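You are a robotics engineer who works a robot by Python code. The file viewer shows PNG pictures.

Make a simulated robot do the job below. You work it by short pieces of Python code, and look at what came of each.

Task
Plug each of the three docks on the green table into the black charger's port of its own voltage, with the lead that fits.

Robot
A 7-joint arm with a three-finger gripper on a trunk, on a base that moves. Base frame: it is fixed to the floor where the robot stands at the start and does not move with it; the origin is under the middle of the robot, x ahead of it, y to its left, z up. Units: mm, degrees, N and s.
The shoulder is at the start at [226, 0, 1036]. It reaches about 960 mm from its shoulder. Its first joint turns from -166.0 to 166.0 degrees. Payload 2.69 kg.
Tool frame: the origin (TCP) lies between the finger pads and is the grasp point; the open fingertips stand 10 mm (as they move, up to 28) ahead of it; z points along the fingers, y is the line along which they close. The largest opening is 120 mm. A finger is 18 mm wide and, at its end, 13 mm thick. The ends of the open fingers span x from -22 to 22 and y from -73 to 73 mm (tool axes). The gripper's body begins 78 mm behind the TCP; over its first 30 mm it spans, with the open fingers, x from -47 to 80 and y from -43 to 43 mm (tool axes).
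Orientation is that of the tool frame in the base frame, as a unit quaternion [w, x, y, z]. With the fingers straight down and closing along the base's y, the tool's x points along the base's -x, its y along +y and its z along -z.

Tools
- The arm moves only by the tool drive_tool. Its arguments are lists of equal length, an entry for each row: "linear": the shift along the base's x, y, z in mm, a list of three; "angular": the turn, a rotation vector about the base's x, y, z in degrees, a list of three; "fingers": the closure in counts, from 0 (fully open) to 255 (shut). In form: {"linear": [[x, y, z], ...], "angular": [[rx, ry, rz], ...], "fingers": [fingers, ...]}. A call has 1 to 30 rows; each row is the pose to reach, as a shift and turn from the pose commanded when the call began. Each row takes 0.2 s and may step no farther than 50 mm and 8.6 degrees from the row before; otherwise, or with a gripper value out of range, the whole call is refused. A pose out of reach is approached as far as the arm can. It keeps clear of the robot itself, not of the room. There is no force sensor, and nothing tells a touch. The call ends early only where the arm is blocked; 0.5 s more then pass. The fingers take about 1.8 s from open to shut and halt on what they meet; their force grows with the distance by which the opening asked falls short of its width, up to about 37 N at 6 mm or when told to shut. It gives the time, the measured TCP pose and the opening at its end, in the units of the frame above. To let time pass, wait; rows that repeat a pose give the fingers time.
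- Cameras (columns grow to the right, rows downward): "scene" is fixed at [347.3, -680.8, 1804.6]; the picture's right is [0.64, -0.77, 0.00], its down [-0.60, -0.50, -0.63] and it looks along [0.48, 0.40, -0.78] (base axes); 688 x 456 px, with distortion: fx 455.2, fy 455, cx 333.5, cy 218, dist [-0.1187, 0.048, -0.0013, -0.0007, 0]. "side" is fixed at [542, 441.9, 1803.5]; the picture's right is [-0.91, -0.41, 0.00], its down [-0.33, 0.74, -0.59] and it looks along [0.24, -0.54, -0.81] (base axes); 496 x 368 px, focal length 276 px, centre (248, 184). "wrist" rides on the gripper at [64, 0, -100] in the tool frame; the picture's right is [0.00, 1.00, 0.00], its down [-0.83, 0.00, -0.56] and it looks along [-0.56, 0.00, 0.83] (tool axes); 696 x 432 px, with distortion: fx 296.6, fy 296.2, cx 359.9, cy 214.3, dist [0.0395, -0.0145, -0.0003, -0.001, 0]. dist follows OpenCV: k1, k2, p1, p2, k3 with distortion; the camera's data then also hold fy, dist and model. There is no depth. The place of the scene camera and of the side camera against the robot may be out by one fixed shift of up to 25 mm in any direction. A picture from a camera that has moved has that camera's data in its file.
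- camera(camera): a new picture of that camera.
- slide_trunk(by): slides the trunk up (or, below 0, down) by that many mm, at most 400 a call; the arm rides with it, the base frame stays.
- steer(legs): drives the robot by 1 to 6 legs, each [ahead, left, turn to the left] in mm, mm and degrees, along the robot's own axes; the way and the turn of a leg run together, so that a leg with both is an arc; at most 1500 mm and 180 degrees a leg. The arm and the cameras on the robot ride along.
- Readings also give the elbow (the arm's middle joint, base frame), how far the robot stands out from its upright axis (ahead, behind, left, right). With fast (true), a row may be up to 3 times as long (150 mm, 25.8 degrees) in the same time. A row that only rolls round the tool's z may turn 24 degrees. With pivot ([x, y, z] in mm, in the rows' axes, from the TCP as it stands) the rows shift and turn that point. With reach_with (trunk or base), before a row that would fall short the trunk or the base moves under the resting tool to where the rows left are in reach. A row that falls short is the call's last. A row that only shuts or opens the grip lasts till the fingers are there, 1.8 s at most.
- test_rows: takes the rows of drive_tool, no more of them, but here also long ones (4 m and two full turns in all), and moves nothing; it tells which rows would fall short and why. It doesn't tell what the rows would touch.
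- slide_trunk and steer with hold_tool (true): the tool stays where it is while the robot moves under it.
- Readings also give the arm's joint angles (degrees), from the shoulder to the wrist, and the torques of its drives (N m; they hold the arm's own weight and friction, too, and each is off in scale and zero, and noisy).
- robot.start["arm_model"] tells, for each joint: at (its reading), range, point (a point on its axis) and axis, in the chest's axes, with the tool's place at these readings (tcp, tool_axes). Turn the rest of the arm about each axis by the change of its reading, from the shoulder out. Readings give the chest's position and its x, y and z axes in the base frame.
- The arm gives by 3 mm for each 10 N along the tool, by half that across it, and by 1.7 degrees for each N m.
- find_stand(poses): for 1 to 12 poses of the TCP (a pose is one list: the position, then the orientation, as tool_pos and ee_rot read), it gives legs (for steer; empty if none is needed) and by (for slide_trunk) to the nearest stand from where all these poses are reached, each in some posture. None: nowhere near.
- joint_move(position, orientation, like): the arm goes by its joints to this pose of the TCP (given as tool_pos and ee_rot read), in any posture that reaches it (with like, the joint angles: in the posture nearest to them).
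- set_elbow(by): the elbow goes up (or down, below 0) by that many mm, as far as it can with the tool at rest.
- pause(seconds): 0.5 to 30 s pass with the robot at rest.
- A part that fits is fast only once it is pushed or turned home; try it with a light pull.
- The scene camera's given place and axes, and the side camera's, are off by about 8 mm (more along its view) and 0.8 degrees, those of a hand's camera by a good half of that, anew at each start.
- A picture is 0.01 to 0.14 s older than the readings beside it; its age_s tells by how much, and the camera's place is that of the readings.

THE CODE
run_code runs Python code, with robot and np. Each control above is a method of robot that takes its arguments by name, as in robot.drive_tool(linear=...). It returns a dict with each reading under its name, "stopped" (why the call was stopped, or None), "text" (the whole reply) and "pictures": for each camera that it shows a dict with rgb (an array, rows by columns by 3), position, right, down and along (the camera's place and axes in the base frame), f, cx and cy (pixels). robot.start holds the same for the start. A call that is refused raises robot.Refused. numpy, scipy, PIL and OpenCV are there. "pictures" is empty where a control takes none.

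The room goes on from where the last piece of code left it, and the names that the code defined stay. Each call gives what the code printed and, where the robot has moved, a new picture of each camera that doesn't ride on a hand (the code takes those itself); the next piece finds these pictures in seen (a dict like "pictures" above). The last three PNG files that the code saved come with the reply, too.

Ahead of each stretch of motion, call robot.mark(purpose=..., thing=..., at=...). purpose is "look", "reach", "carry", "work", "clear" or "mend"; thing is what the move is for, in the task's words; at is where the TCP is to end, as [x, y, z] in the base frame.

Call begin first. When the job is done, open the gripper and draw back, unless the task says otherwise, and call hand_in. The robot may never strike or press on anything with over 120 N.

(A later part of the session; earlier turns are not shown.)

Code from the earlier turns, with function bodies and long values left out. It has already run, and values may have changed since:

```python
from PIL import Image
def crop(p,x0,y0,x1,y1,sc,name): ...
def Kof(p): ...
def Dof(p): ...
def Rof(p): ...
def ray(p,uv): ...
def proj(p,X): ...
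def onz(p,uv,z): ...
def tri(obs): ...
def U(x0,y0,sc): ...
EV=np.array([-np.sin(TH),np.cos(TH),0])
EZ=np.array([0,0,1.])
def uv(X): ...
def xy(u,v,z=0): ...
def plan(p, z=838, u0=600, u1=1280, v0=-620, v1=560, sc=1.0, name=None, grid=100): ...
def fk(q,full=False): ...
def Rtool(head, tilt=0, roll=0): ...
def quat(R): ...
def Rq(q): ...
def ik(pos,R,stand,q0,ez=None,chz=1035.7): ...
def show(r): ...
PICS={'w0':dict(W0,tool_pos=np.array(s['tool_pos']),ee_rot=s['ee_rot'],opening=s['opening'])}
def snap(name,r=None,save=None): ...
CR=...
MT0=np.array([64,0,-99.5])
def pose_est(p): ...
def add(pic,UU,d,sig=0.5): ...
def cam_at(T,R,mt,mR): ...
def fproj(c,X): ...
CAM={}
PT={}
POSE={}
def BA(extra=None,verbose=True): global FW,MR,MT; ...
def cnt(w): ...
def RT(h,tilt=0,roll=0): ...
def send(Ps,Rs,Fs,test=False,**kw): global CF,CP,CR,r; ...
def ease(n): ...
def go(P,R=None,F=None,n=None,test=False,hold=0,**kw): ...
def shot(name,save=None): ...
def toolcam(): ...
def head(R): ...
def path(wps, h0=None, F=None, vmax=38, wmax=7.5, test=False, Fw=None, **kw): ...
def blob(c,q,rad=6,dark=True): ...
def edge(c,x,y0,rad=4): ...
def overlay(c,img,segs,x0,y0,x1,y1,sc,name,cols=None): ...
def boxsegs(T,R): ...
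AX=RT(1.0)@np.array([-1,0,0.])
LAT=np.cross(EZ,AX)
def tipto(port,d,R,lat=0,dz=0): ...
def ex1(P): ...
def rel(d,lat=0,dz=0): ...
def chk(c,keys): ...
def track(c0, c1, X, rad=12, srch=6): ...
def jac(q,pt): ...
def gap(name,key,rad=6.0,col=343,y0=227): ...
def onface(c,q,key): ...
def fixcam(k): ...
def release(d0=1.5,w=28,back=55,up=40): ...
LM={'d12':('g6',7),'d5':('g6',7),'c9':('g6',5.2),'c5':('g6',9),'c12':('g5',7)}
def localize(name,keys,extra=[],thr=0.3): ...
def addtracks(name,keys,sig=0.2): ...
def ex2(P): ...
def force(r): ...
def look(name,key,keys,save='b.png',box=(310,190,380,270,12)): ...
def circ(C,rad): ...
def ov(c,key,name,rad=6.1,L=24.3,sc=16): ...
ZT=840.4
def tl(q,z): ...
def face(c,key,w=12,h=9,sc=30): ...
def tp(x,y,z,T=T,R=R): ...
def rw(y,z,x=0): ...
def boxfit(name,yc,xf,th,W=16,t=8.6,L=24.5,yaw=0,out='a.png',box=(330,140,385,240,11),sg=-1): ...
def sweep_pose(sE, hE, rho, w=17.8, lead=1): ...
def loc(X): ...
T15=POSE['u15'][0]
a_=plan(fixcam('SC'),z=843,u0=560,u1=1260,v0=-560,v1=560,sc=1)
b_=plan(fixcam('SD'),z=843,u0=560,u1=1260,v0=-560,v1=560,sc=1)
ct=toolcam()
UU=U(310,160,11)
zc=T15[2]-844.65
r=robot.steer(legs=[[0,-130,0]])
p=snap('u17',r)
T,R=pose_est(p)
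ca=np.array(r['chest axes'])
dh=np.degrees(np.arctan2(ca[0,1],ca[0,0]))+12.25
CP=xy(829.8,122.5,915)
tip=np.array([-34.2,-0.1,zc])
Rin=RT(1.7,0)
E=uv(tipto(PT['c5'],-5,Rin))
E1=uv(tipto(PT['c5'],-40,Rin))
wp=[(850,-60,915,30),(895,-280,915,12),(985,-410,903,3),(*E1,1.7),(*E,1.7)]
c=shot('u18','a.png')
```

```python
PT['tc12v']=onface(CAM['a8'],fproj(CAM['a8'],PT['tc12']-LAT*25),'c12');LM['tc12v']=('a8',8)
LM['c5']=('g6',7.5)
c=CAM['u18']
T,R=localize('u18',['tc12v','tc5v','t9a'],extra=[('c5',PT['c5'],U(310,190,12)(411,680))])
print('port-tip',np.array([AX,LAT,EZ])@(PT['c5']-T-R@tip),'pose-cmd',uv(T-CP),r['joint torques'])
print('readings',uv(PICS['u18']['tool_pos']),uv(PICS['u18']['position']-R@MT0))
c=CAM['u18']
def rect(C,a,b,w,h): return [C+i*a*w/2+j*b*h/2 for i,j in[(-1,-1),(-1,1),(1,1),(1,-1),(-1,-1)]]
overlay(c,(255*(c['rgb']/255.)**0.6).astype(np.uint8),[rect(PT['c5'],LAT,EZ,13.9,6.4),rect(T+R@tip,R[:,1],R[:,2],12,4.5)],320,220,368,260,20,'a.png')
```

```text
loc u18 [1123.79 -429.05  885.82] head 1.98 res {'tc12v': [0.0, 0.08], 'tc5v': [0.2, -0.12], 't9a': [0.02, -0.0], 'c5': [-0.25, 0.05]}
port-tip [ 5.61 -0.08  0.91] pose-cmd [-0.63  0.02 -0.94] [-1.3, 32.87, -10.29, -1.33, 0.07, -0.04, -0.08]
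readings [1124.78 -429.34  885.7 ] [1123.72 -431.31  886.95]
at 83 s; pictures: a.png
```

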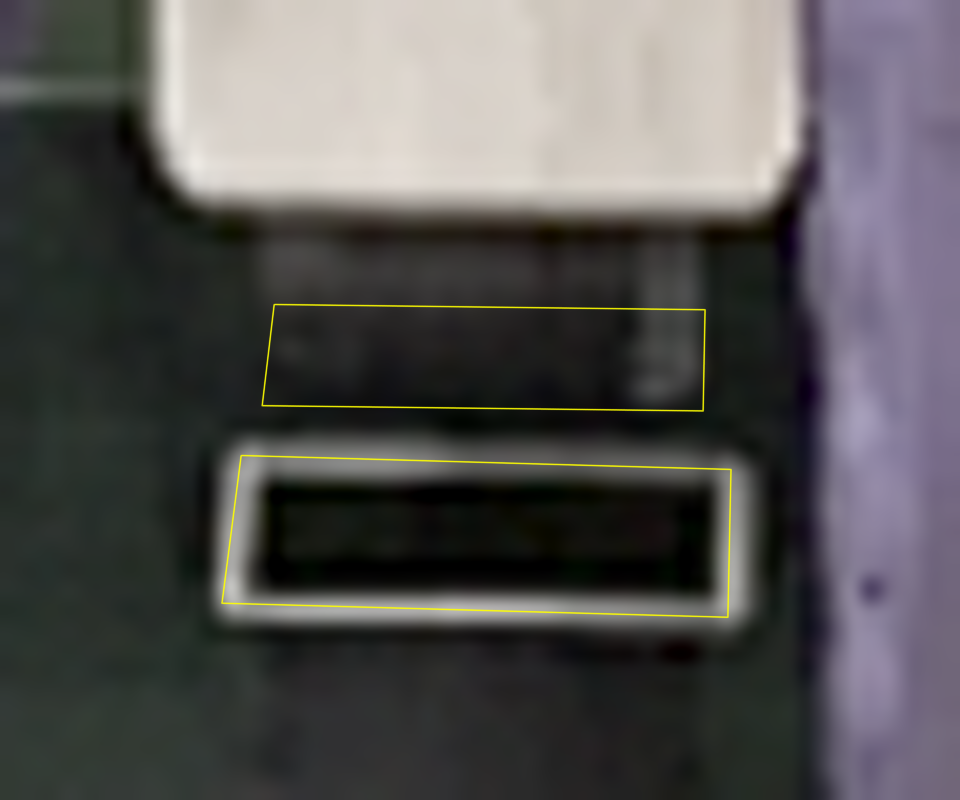

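```python
robot.mark(purpose='work',thing="white lead, wide plug into the charger's 5 V port",at=rel(14.5,0.1,0.8).tolist())
send([rel(2,0.1,0.7),rel(4.5,0.1,0.8),rel(7,0.1,0.8),rel(9.5,0.1,0.8)],[CR]*4,[255]*4)
KU=['tc12v','t9a']
PT['tc9']=onface(CAM['u18'],(474,279),'c9');LM['tc9']=('u18',5)
PT['tc5vb']=onface(CAM['u18'],(323,276),'c5');LM['tc5vb']=('u18',5)
PT['t9a2']=onface(CAM['u18'],(648,283),'d9');LM['t9a2']=('u18',8)
PT['tc12v2']=onface(CAM['u18'],(201,273),'c12');LM['tc12v2']=('u18',8)
KU=['tc12v2','t9a2','tc9']
c=look('u19','c5',KU)
```

```text
None | t 83.7 uvz [1131.68 -429.07  887.3 ] pos [1014.3, -660.3, 887.3] open 17.4 q [-17.7, 101.5, 94.6, 61.9, -102.7, -91.5, -45.8] base [212.0, -331.5, -12.2]
  head(table) 1.86 z axis [-0.0083, -0.0033, -1.0]
loc u19 [1131.62 -428.95  887.14] head 1.90 res {'tc12v2': [-0.01, 0.03], 't9a2': [-0.02, -0.02], 'tc9': [0.03, -0.02]}
port-tip [-2.07  0.03 -0.2 ] pose-cmd [-2.3  -0.14 -0.42] F [6.57 1.16] tq [-1.6, 33.57, -10.5, -3.44, 1.4, 1.02, 0.11]
at 84 s; pictures: scene, side, b.png
```

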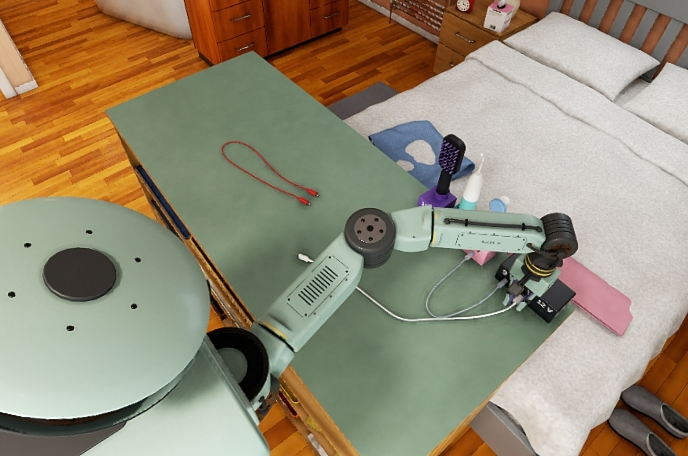

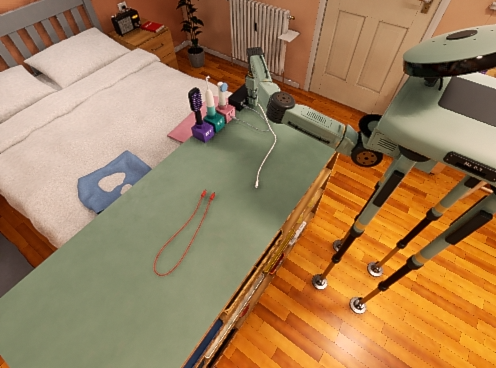

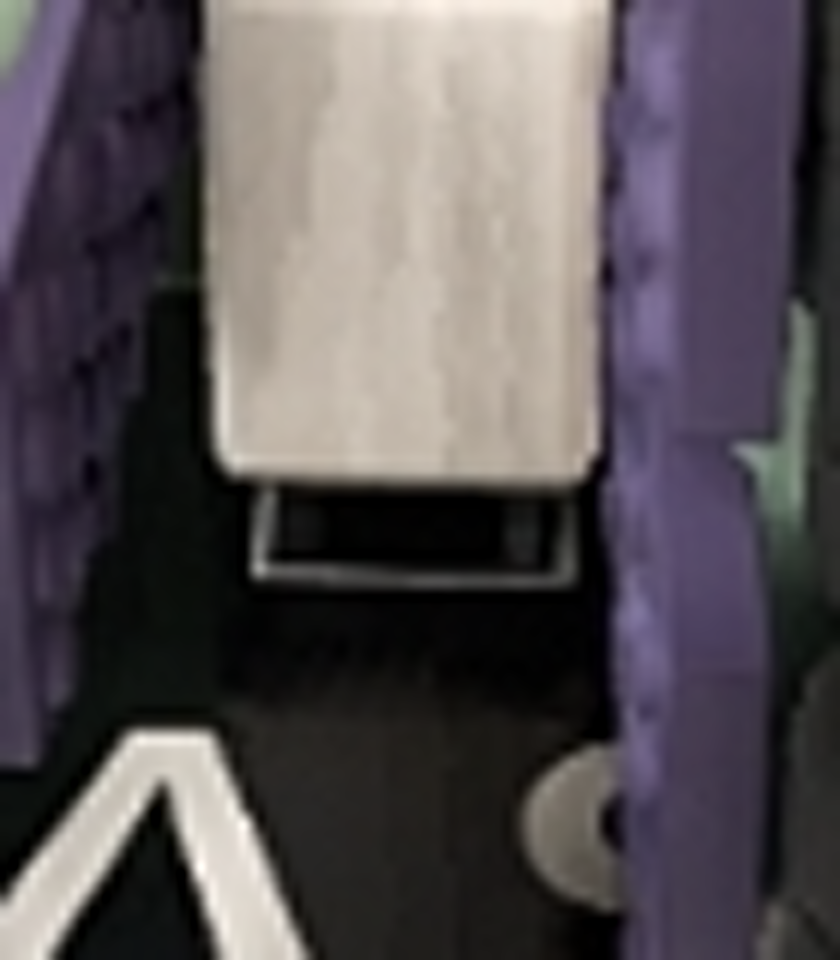

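```python
send([rel(2,-0.1),rel(4,-0.2)],[CR]*2,[255]*2)
c=look('u20','c5',KU)
d=AX@(PT['c5']-POSE['u20'][0]-POSE['u20'][1]@tip)
if d<-4.2:
    send([rel(2.5),rel(5),rel(6)],[CR]*3,[255]*3)
    c=look('u21','c5',KU);gap('u21','c5',rad=4.2,y0=230)
```

```text
None | t 84.5 uvz [1135.03 -429.87  886.3 ] pos [1017.4, -661.8, 886.3] open 17.4 q [-17.0, 101.3, 94.6, 60.4, -102.6, -91.9, -45.0] base [212.1, -331.5, -12.2]
  head(table) 1.86 z axis [-0.0081, -0.0013, -1.0]
loc u20 [1134.8  -428.83  887.11] head 1.89 res {'tc12v2': [-0.02, 0.04], 't9a2': [-0.03, -0.02], 'tc9': [0.06, -0.03]}
port-tip [-5.25 -0.04 -0.17] pose-cmd [-3.12  0.1  -0.45] F [8.64 1.51] tq [-1.57, 35.27, -10.21, -2.98, 1.82, 1.37, 0.01]
None | t 85.2 uvz [1138.51 -429.42  887.9 ] pos [1020.9, -662.1, 887.9] open 17.4 q [-16.0, 101.0, 94.7, 58.4, -102.6, -92.6, -44.0] base [211.9, -331.4, -12.2]
  head(table) 1.86 z axis [-0.0179, 0.0016, -0.9998]
skip t9a2 1.7
loc u21 [1137.31 -428.74  887.28] head 1.89 res {'tc12v2': [-0.01, 0.03], 'tc9': [0.01, -0.04]}
port-tip [-7.6  -0.18 -0.12] pose-cmd [-6.61  0.09 -0.27] F [18.15  0.2 ] tq [-1.11, 37.76, -10.73, -4.49, 3.2, 3.46, 0.04]
u21 edge [343.  229.7] tool x -25.80942918727331 gap 0.7342148694402829
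at 85 s; pictures: scene, side, b.png
```

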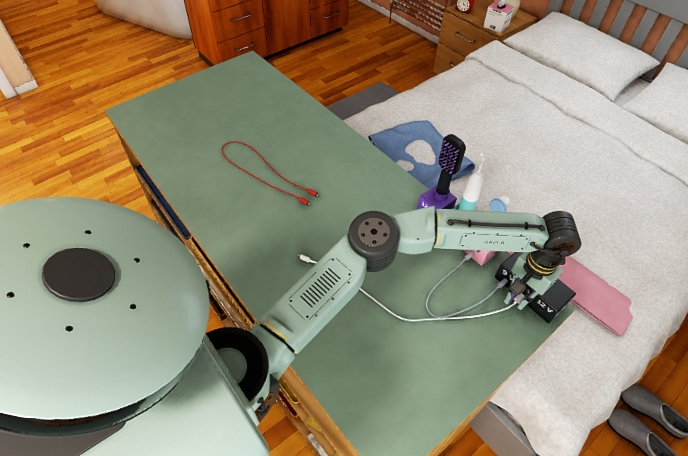

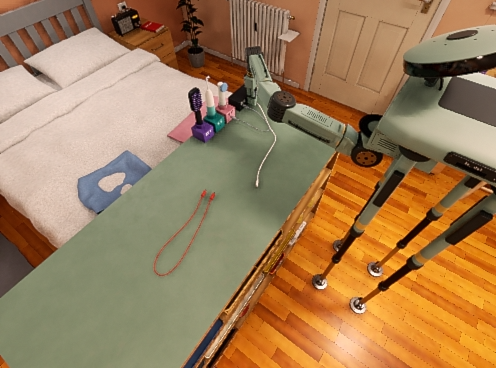

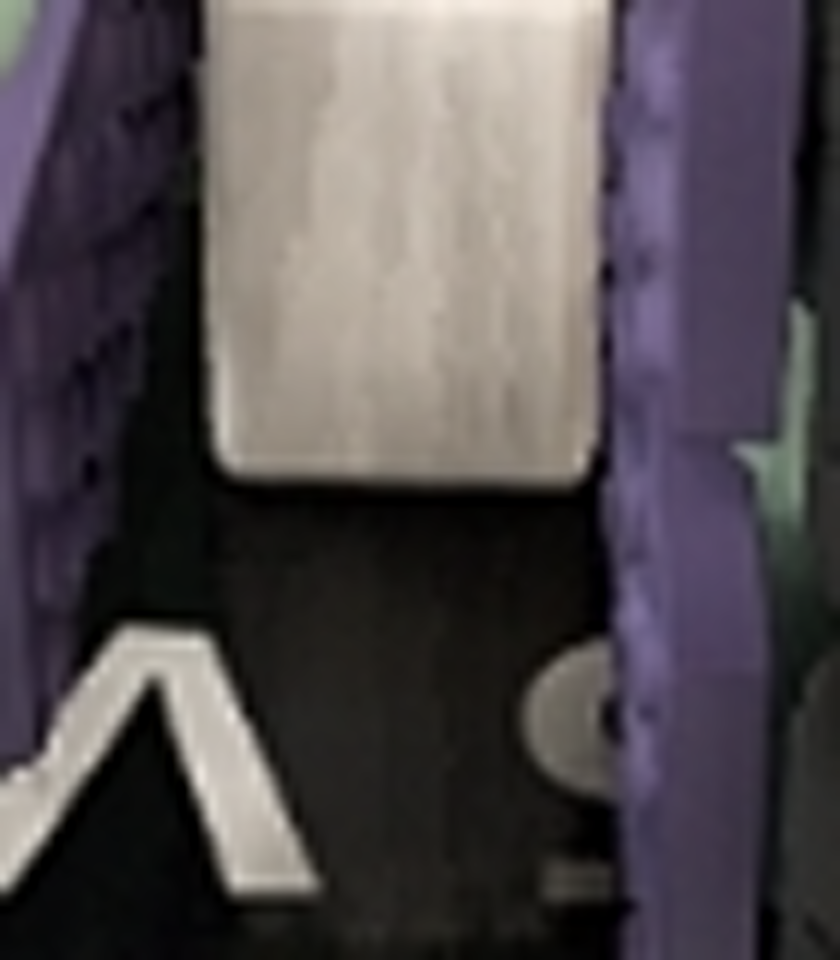

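```python
KU=['tc12v2','tc9','tc5vb']
send([rel(1.5)],[CR],[255])
c=look('u22','c5',KU,save='a.png');gap('u22','c5',rad=4.2,y0=230)
d=AX@(PT['c5']-POSE['u22'][0]-POSE['u22'][1]@tip);lag=AX@(CP-POSE['u22'][0]);print(d,lag)
if d>-8.2:
    robot.mark(purpose='work',thing="white lead, light pull at the charger's 5 V port",at=rel(-lag-2.5).tolist())
    send([rel(-4),rel(-lag-0.5),rel(-lag-2.5)],[CR]*3,[255]*3)
    c=look('u23','c5',KU);gap('u23','c5',rad=4.2,y0=230)
```

```text
None | t 85.5 uvz [1138.71 -429.38  888.1 ] pos [1021.1, -662.1, 888.1] open 17.4 q [-15.7, 100.9, 94.7, 57.7, -102.7, -93.0, -43.7] base [211.9, -331.4, -12.2]
  head(table) 1.97 z axis [-0.0217, 0.004, -0.9998]
loc u22 [1137.35 -428.75  887.3 ] head 1.94 res {'tc12v2': [0.0, 0.23], 'tc9': [0.03, 0.12], 'tc5vb': [-0.03, -0.37]}
port-tip [-7.57 -0.21 -0.03] pose-cmd [-8.07  0.05 -0.25] F [23.18  0.72] tq [-2.38, 39.26, -11.67, -5.5, 4.15, 4.37, 0.09]
u22 edge [343.  229.6] tool x -25.74390626419806 gap 0.822278794776079
-7.56542272471935 8.067334564030983
None | t 86.3 uvz [1137.67 -429.3   888.2 ] pos [1020.1, -661.8, 888.2] open 17.4 q [-17.4, 101.2, 94.2, 61.2, -101.8, -91.4, -45.5] base [212.4, -331.6, -12.2]
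  head(table) 2.09 z axis [0.0015, -0.0062, -1.0]
loc u23 [1136.85 -428.65  886.93] head 2.00 res {'tc12v2': [0.0, 0.01], 'tc9': [-0.01, -0.04], 'tc5vb': [0.01, 0.03]}
port-tip [-7.49 -0.27 -0.25] pose-cmd [ 2.    0.34 -0.63] F [-3.39 -0.82] tq [-0.87, 32.78, -10.38, -0.61, -0.76, -0.49, 0.0]
u23 edge [343.   229.52] tool x -25.691836874198117 gap 1.0241464126504998
at 86 s; pictures: scene, side, a.png, b.png
```

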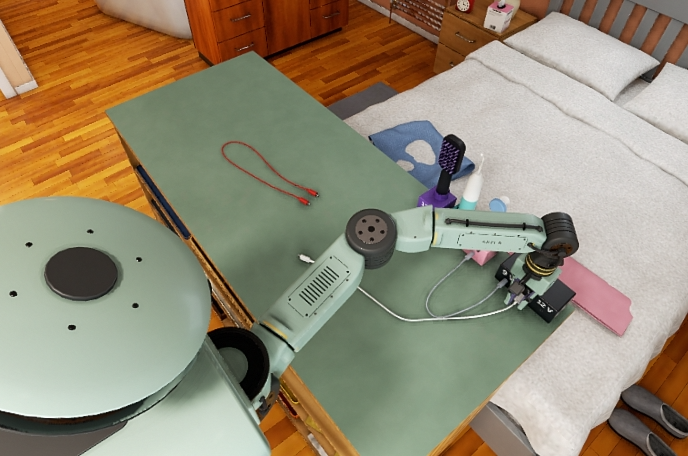

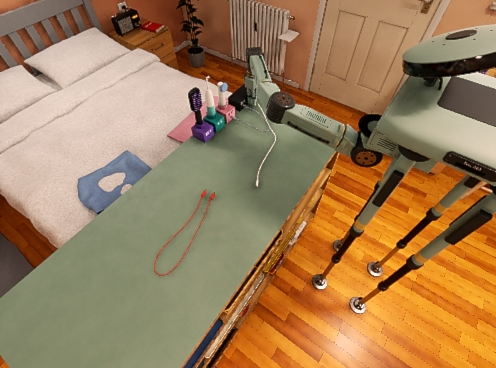

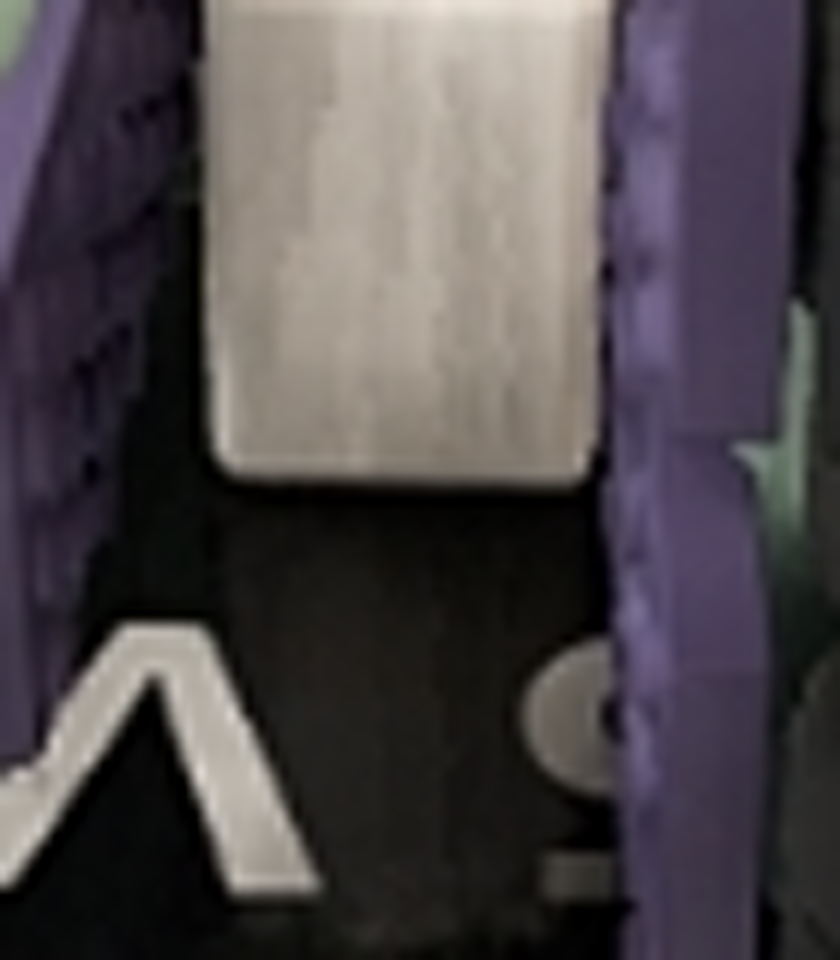

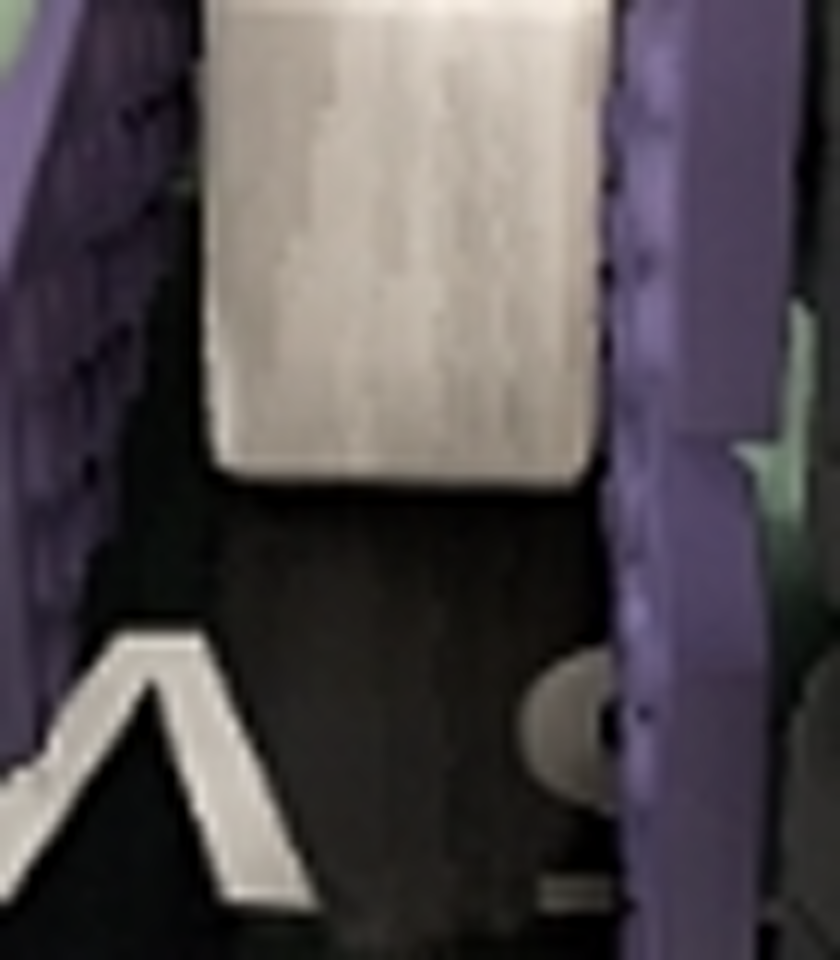

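```python
X=onz(CAM['SC'],(303,257),845);print(uv(X));u_,v_=np.round(uv(X)[:2],-1)
a_=plan(fixcam('SC'),z=845,u0=u_-60,u1=u_+60,v0=v_-80,v1=v_+40,sc=6,grid=20)
b_=plan(fixcam('SD'),z=845,u0=u_-60,u1=u_+60,v0=v_-80,v1=v_+40,sc=6,grid=20)
Image.fromarray(np.hstack([a_,b_])).save('a.png')
plan(fixcam('SD'),z=843,u0=560,u1=1260,v0=-560,v1=560,sc=1,name='b.png')
robot.mark(purpose='clear',thing="white lead at the charger",at=rel(-55,0,40).tolist())
release(d0=1.7,w=30)
c=shot('u24','c.png')
```

```text
[816.01  -8.71 845.  ]
None | t 86.9 uvz [1137.61 -429.51  888.2 ] pos [1020.0, -662.0, 888.2] open 30.3 q [-17.4, 101.1, 94.1, 61.2, -101.7, -91.4, -45.6] base [212.0, -331.5, -12.2]
  head(table) 2.09 z axis [0.0035, -0.0063, -1.0]
None | t 88.9 uvz [1080.18 -430.37  926.2 ] pos [963.7, -650.6, 926.2] open 30.3 q [-24.5, 105.9, 90.6, 76.4, -105.6, -92.8, -54.3] base [212.1, -331.5, -12.2]
  head(table) 1.97 z axis [0.0034, -0.0063, -1.0]
at 89 s; pictures: scene, side, a.png, b.png, c.png
```

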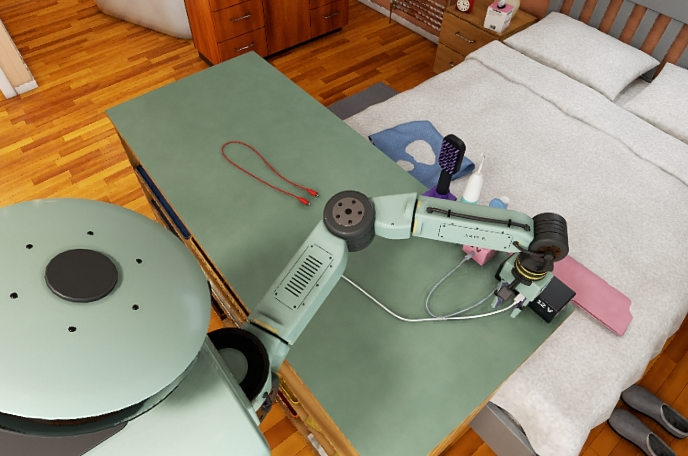

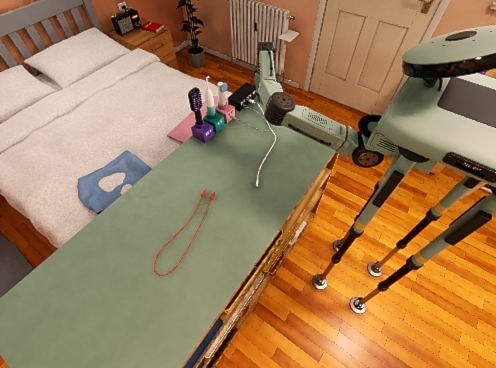

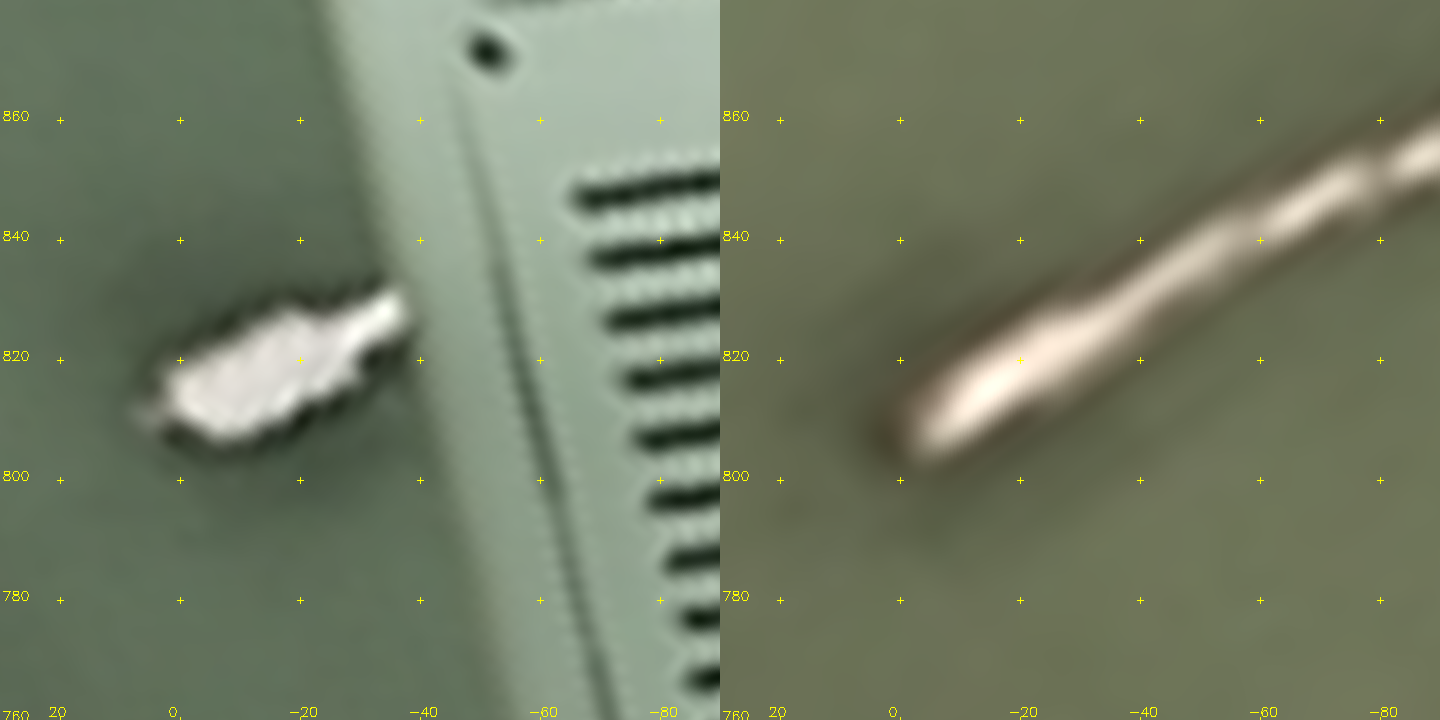

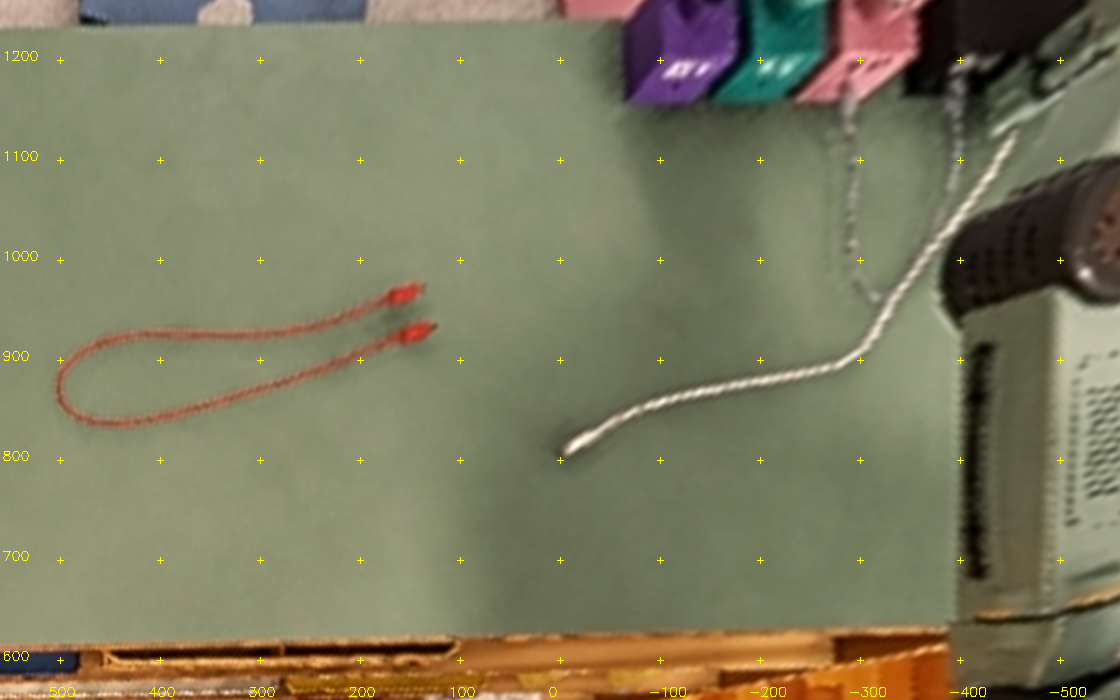

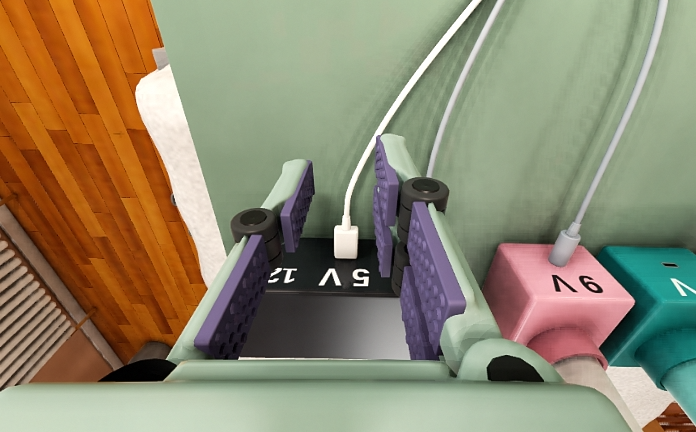

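```python
wp=[(1030,-390,938,12),(900,-170,938,80),(828,-35,920,116),(823,-24,903,119)]
path(wp,test=True)
robot.mark(purpose='reach',thing='white lead, narrow plug',at=xy(823,-24,868).tolist())
path(wp,F=cnt(22),vmax=42)
c=shot('n1','a.png');crop(c,300,120,400,235,9,'b.png')
```

```text
rows 19
every row is in reach
rows 18
None | t 93.0 uvz [824.16 -23.67 903.7 ] pos [800.2, -198.7, 903.7] open 22.8 q [-100.4, 105.2, 82.5, 119.9, -106.8, -88.6, -139.6] base [212.1, -331.5, -12.2]
  head(table) 119.23 z axis [0.0028, 0.0004, -1.0]
at 93 s; pictures: scene, side, a.png, b.png
```

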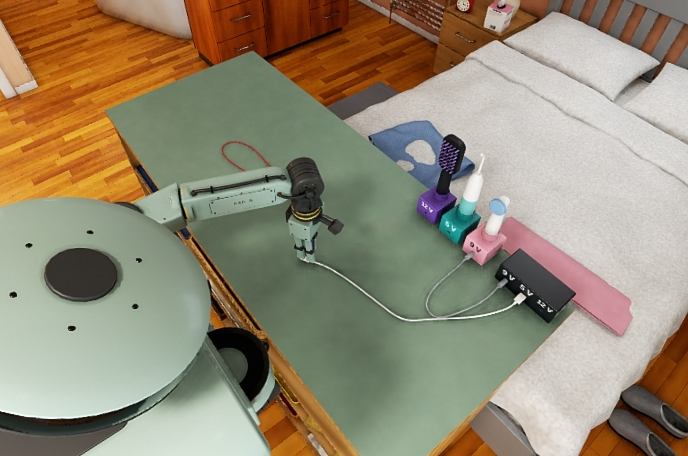

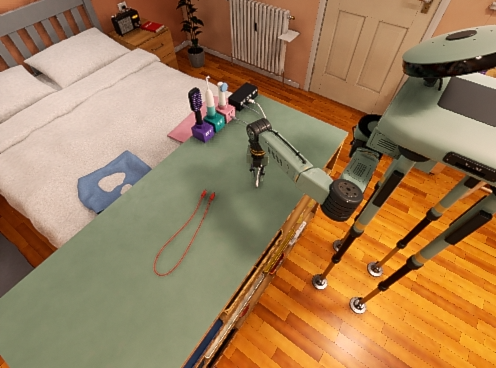

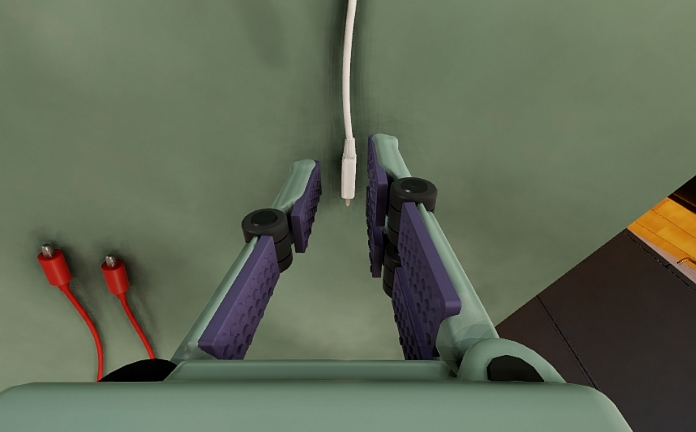

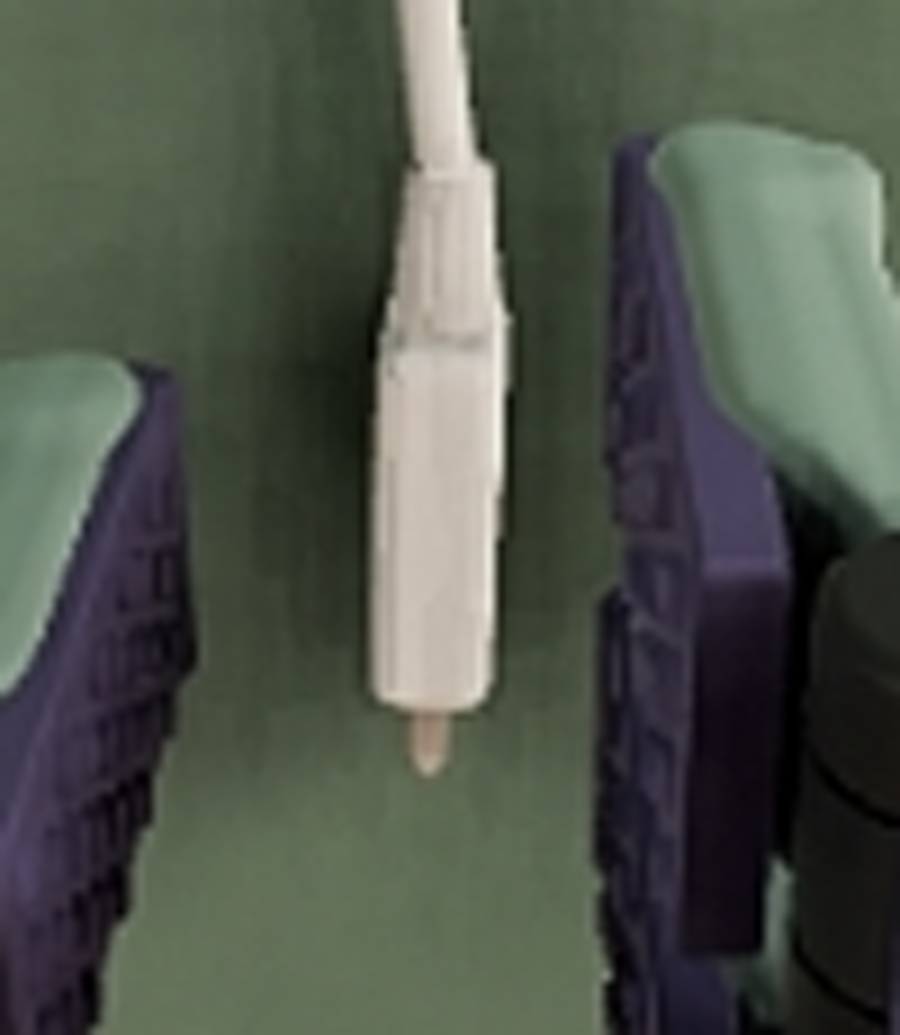

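```python
c=CAM['n1'];T,R=POSE['n1'];UU=U(300,120,9)
pts_={n:onz(c,UU(*q),ZT+z) for n,q,z in [('Lf',(372,670),11.8),('Rf',(494,670),11.8),('Lr',(378,385),11.8),('Rr',(501,385),11.8),('front',(432,708),12.4),('rear',(440,368),12.4),('rel',(452,172),6.2),('tip',(430,775),9.5)]}
for n in pts_: print(n,R.T@(pts_[n]-T))
dv=(pts_['Lf']+pts_['Rf'])/2-(pts_['Lr']+pts_['Rr'])/2;hw=np.degrees(np.arctan2(dv[1],dv[0]))+12.3;print(hw)
Rw=RT(hw);XW=Rw@np.array([1.,0,0]);YW=Rw@np.array([0,1.,0])
mid=(pts_['Lf']+pts_['Rf']+pts_['Lr']+pts_['Rr'])/4
O=mid+XW*(XW@(pts_['front']-mid)+24.3)+YW*3.45;O[2]=ZT;print(uv(O))
SWn=[(-12,24,0),(-22.5,17,0),(-24,11,0),(-22.5,8.4,0),(-20,8.5,0),(-17.3,9.9,0),(-14.2,10.6,0),(-11,10.3,2),(-7.5,9.0,5),(-3.5,7.4,8),(2,6.8,11),(7,6.6,13),(10.5,6.6,13)]
PR=[sweep_pose(*a,w=13.9) for a in SWn];print([np.round(R.T@(p_-T),1).tolist() for p_,_ in PR])
send([a for a,b in PR],[b for a,b in PR],[226]*len(PR),test=True)
crop(c,25,230,145,310,9,'a.png')
```

```text
Lf [-22.04  -2.85  50.52]
Rf [-21.89   5.32  50.51]
Lr [-1.47 -2.1  50.53]
Rr [-1.33  5.61 50.51]
front [-24.57   1.18  49.92]
rear [ 0.    1.81 49.92]
rel [10.32  2.42 56.12]
tip [-31.72   0.91  52.82]
117.69884882034978
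[819.2  -26.35 840.4 ]
[[0.1, -13.8, 10.3], [0.4, -24.3, 17.4], [0.4, -25.8, 23.4], [0.4, -24.3, 26.0], [0.3, -21.8, 25.9], [0.2, -19.1, 24.5], [0.2, -16.0, 23.8], [0.1, -13.7, 24.3], [0.1, -11.7, 26.1], [-0.0, -9.1, 28.2], [-0.1, -5.0, 29.4], [-0.2, -0.9, 30.0], [-0.3, 2.6, 30.0]]
every row is in reach
at 93 s; pictures: scene, side, a.png
```

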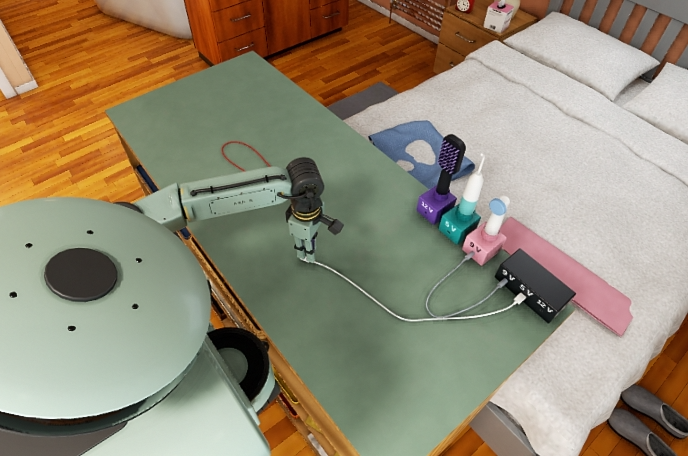

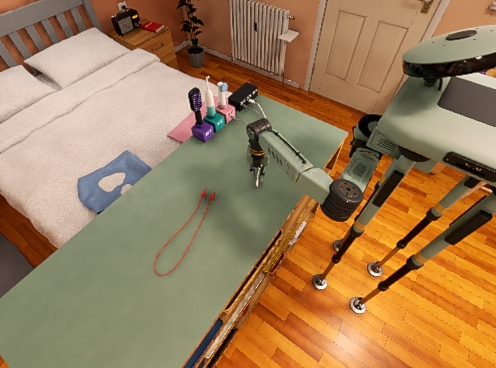

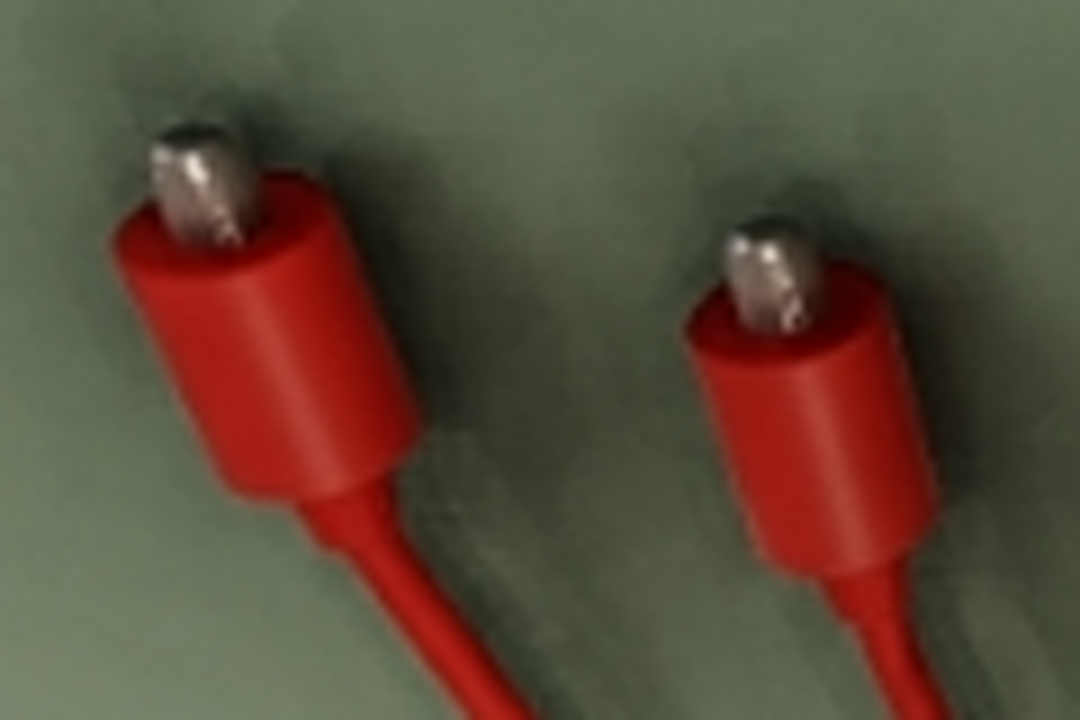

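```python
O=O+YW*0.35
SWn=[(-12,24,0),(-23,17,0),(-24.5,11,0),(-23,8.9,0),(-20.7,9.0,0),(-18,10.4,0),(-14.7,11.2,0),(-11.3,10.9,2),(-7.5,9.6,5),(-3.5,8.0,8),(2,7.4,11),(7,7.2,13),(10.5,7.2,13)]
PR=[sweep_pose(*a,w=14.4) for a in SWn]
robot.mark(purpose='work',thing='white lead, roll the narrow plug flat',at=PR[-1][0].tolist())
send([a for a,b in PR],[b for a,b in PR],[225]*len(PR))
c=shot('n2');crop(c,310,145,375,245,11,'a.png');print(force(r),r['joint torques'],uv(CP))
```

```text
None | t 95.9 uvz [823.21 -25.41 876.1 ] pos [798.9, -200.2, 876.1] open 14.1 q [-93.5, 103.3, 88.8, 111.2, -112.0, -95.5, -135.3] base [212.1, -331.5, -12.2]
  head(table) 117.69 z axis [-0.216, -0.0604, -0.9745]
[-0.65 -1.27] [-0.73, 19.92, -8.8, -0.67, -0.36, -0.05, -0.01] [821.39 -25.2  873.26]
at 96 s; pictures: scene, side, a.png
```

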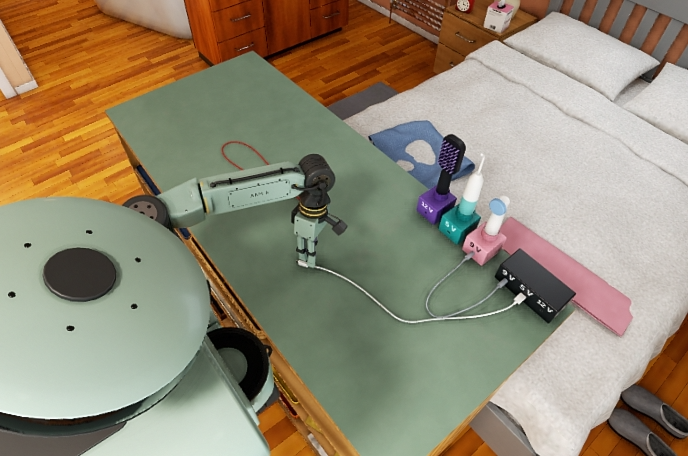

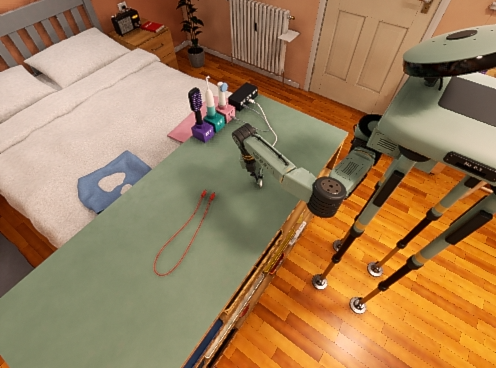

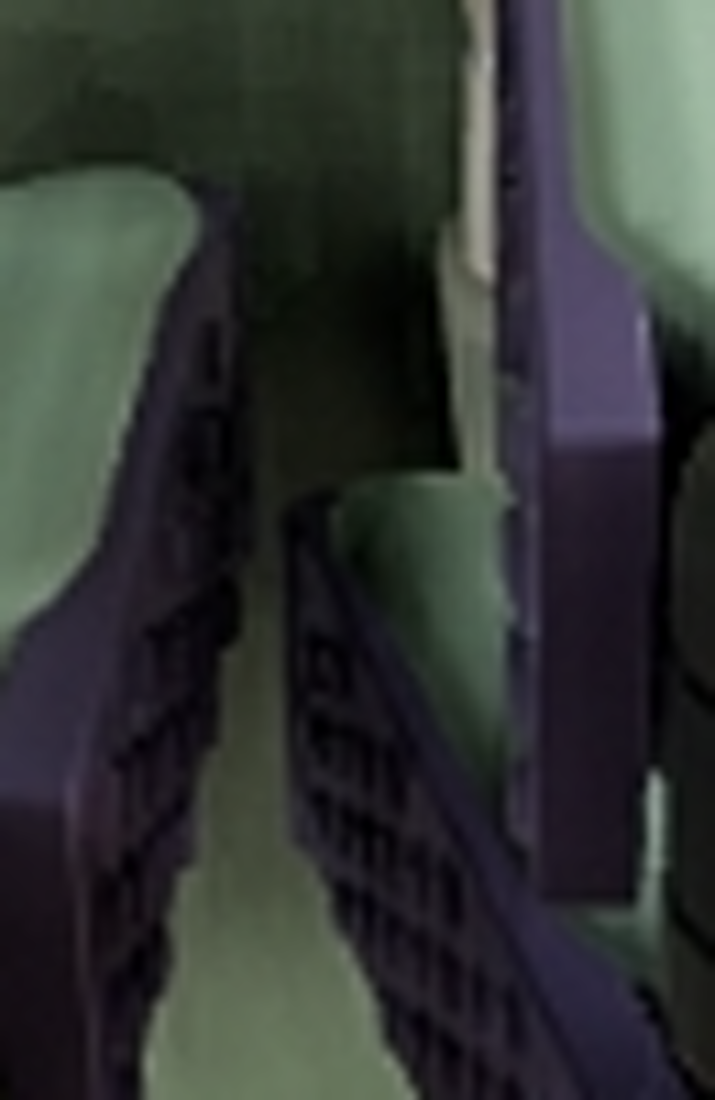

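```python
crop(seen['scene'],285,235,335,285,16,'a.png');crop(seen['side'],240,160,280,200,18,'b.png');crop(CAM['n2'],270,110,470,300,5,'c.png')
p=PICS['n2'];T,R=pose_est({k:v for k,v in p.items() if k not in('CP','CR')})
print(uv(T),loc(T+R@[0,7.05,28]))
ct=toolcam();UU=U(310,145,11)
for n,q,z in [('tip',(285,520),27),('tip2',(292,838),27),('relief L end',(440,225),32),('relief L',(463,465),32),('cable L',(465,50),33)]:
    X=onz(ct,UU(*q),z);print(n,X,loc(T+R@X))
```

```text
[822.91 -25.88 875.85] [1.32 9.31 9.74]
tip [-7.3  -4.17 27.  ] [-5.98 -1.85  8.19]
tip2 [-25.3   -4.33  27.  ] [-23.98  -2.01   8.15]
relief L end [ 5.35  2.9  32.  ] [6.68 6.16 4.92]
relief L [-6.98  3.97 32.  ] [-5.65  7.2   5.15]
cable L [13.31  4.   33.  ] [14.63  7.46  4.19]
at 96 s; pictures: a.png, b.png, c.png
```

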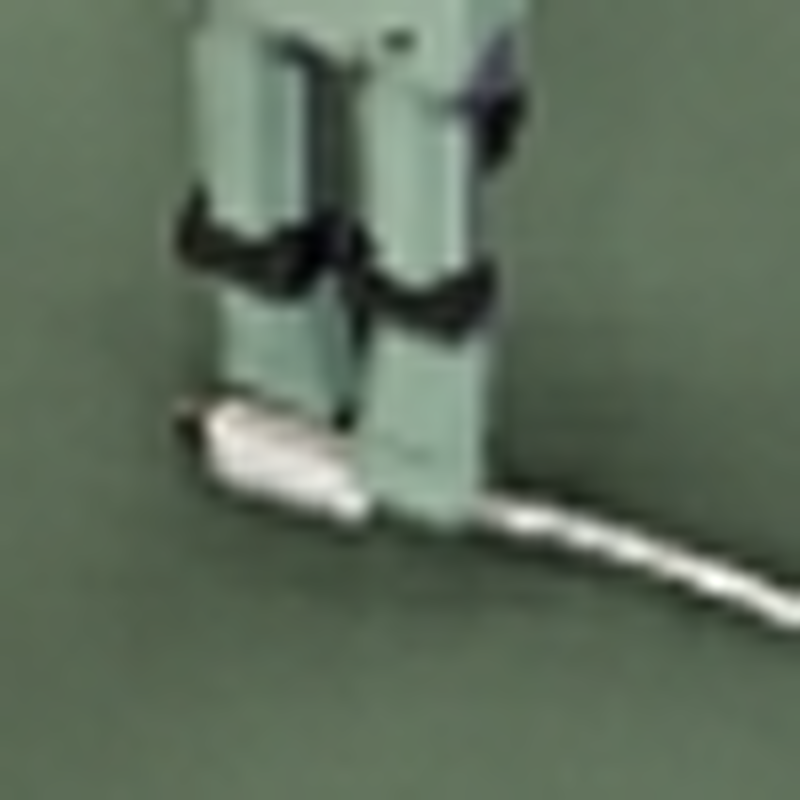

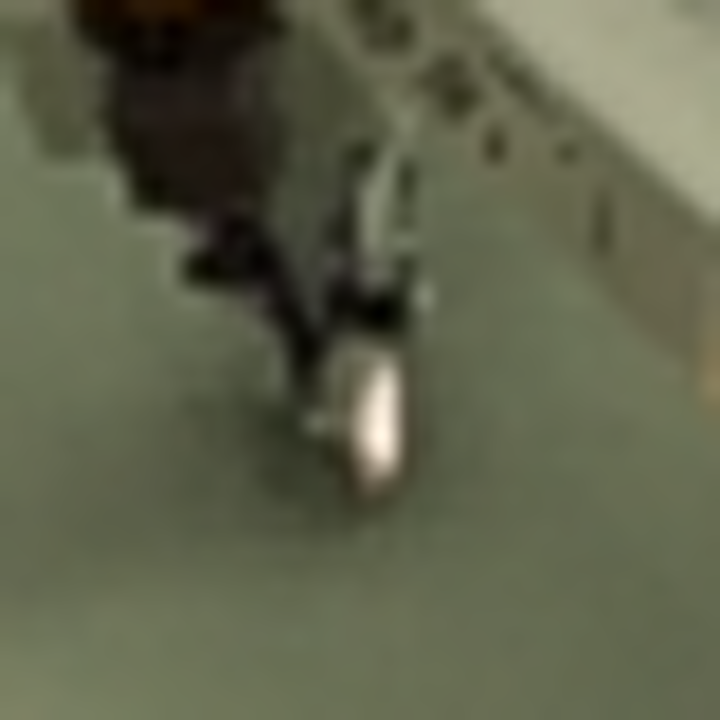

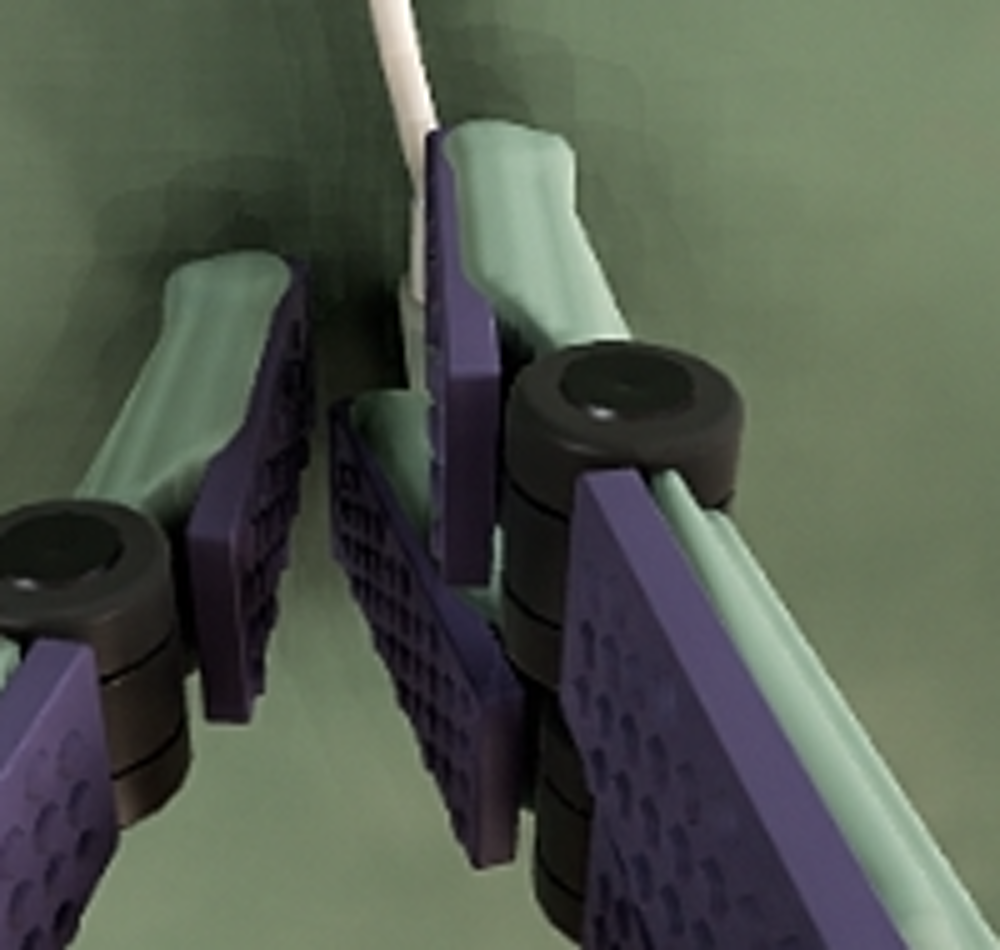

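```python
SWn=[(7,9.6,13),(3,9.6,13),(0.5,9.6,13),(4,9.2,13),(8,8.9,13),(12,8.7,13)]
PR=[sweep_pose(*a,w=14.4) for a in SWn]
robot.mark(purpose='mend',thing='white lead, narrow plug: fingertip stuck on it',at=PR[-1][0].tolist())
send([a for a,b in PR],[b for a,b in PR],[225]*len(PR))
c=shot('n3');crop(c,310,145,375,245,11,'a.png');print(force(r),r['joint torques'],uv(CP))
```

```text
None | t 97.5 uvz [823.05 -26.06 876.9 ] pos [798.6, -200.8, 876.9] open 14.2 q [-93.8, 103.2, 88.5, 111.5, -112.0, -95.6, -135.4] base [212.1, -331.5, -12.2]
  head(table) 117.76 z axis [-0.213, -0.0601, -0.9752]
[-3.28 -2.54] [-1.02, 20.46, -7.69, -0.59, -0.87, -0.57, -0.03] [820.06 -25.9  874.76]
at 98 s; pictures: scene, side, a.png
```

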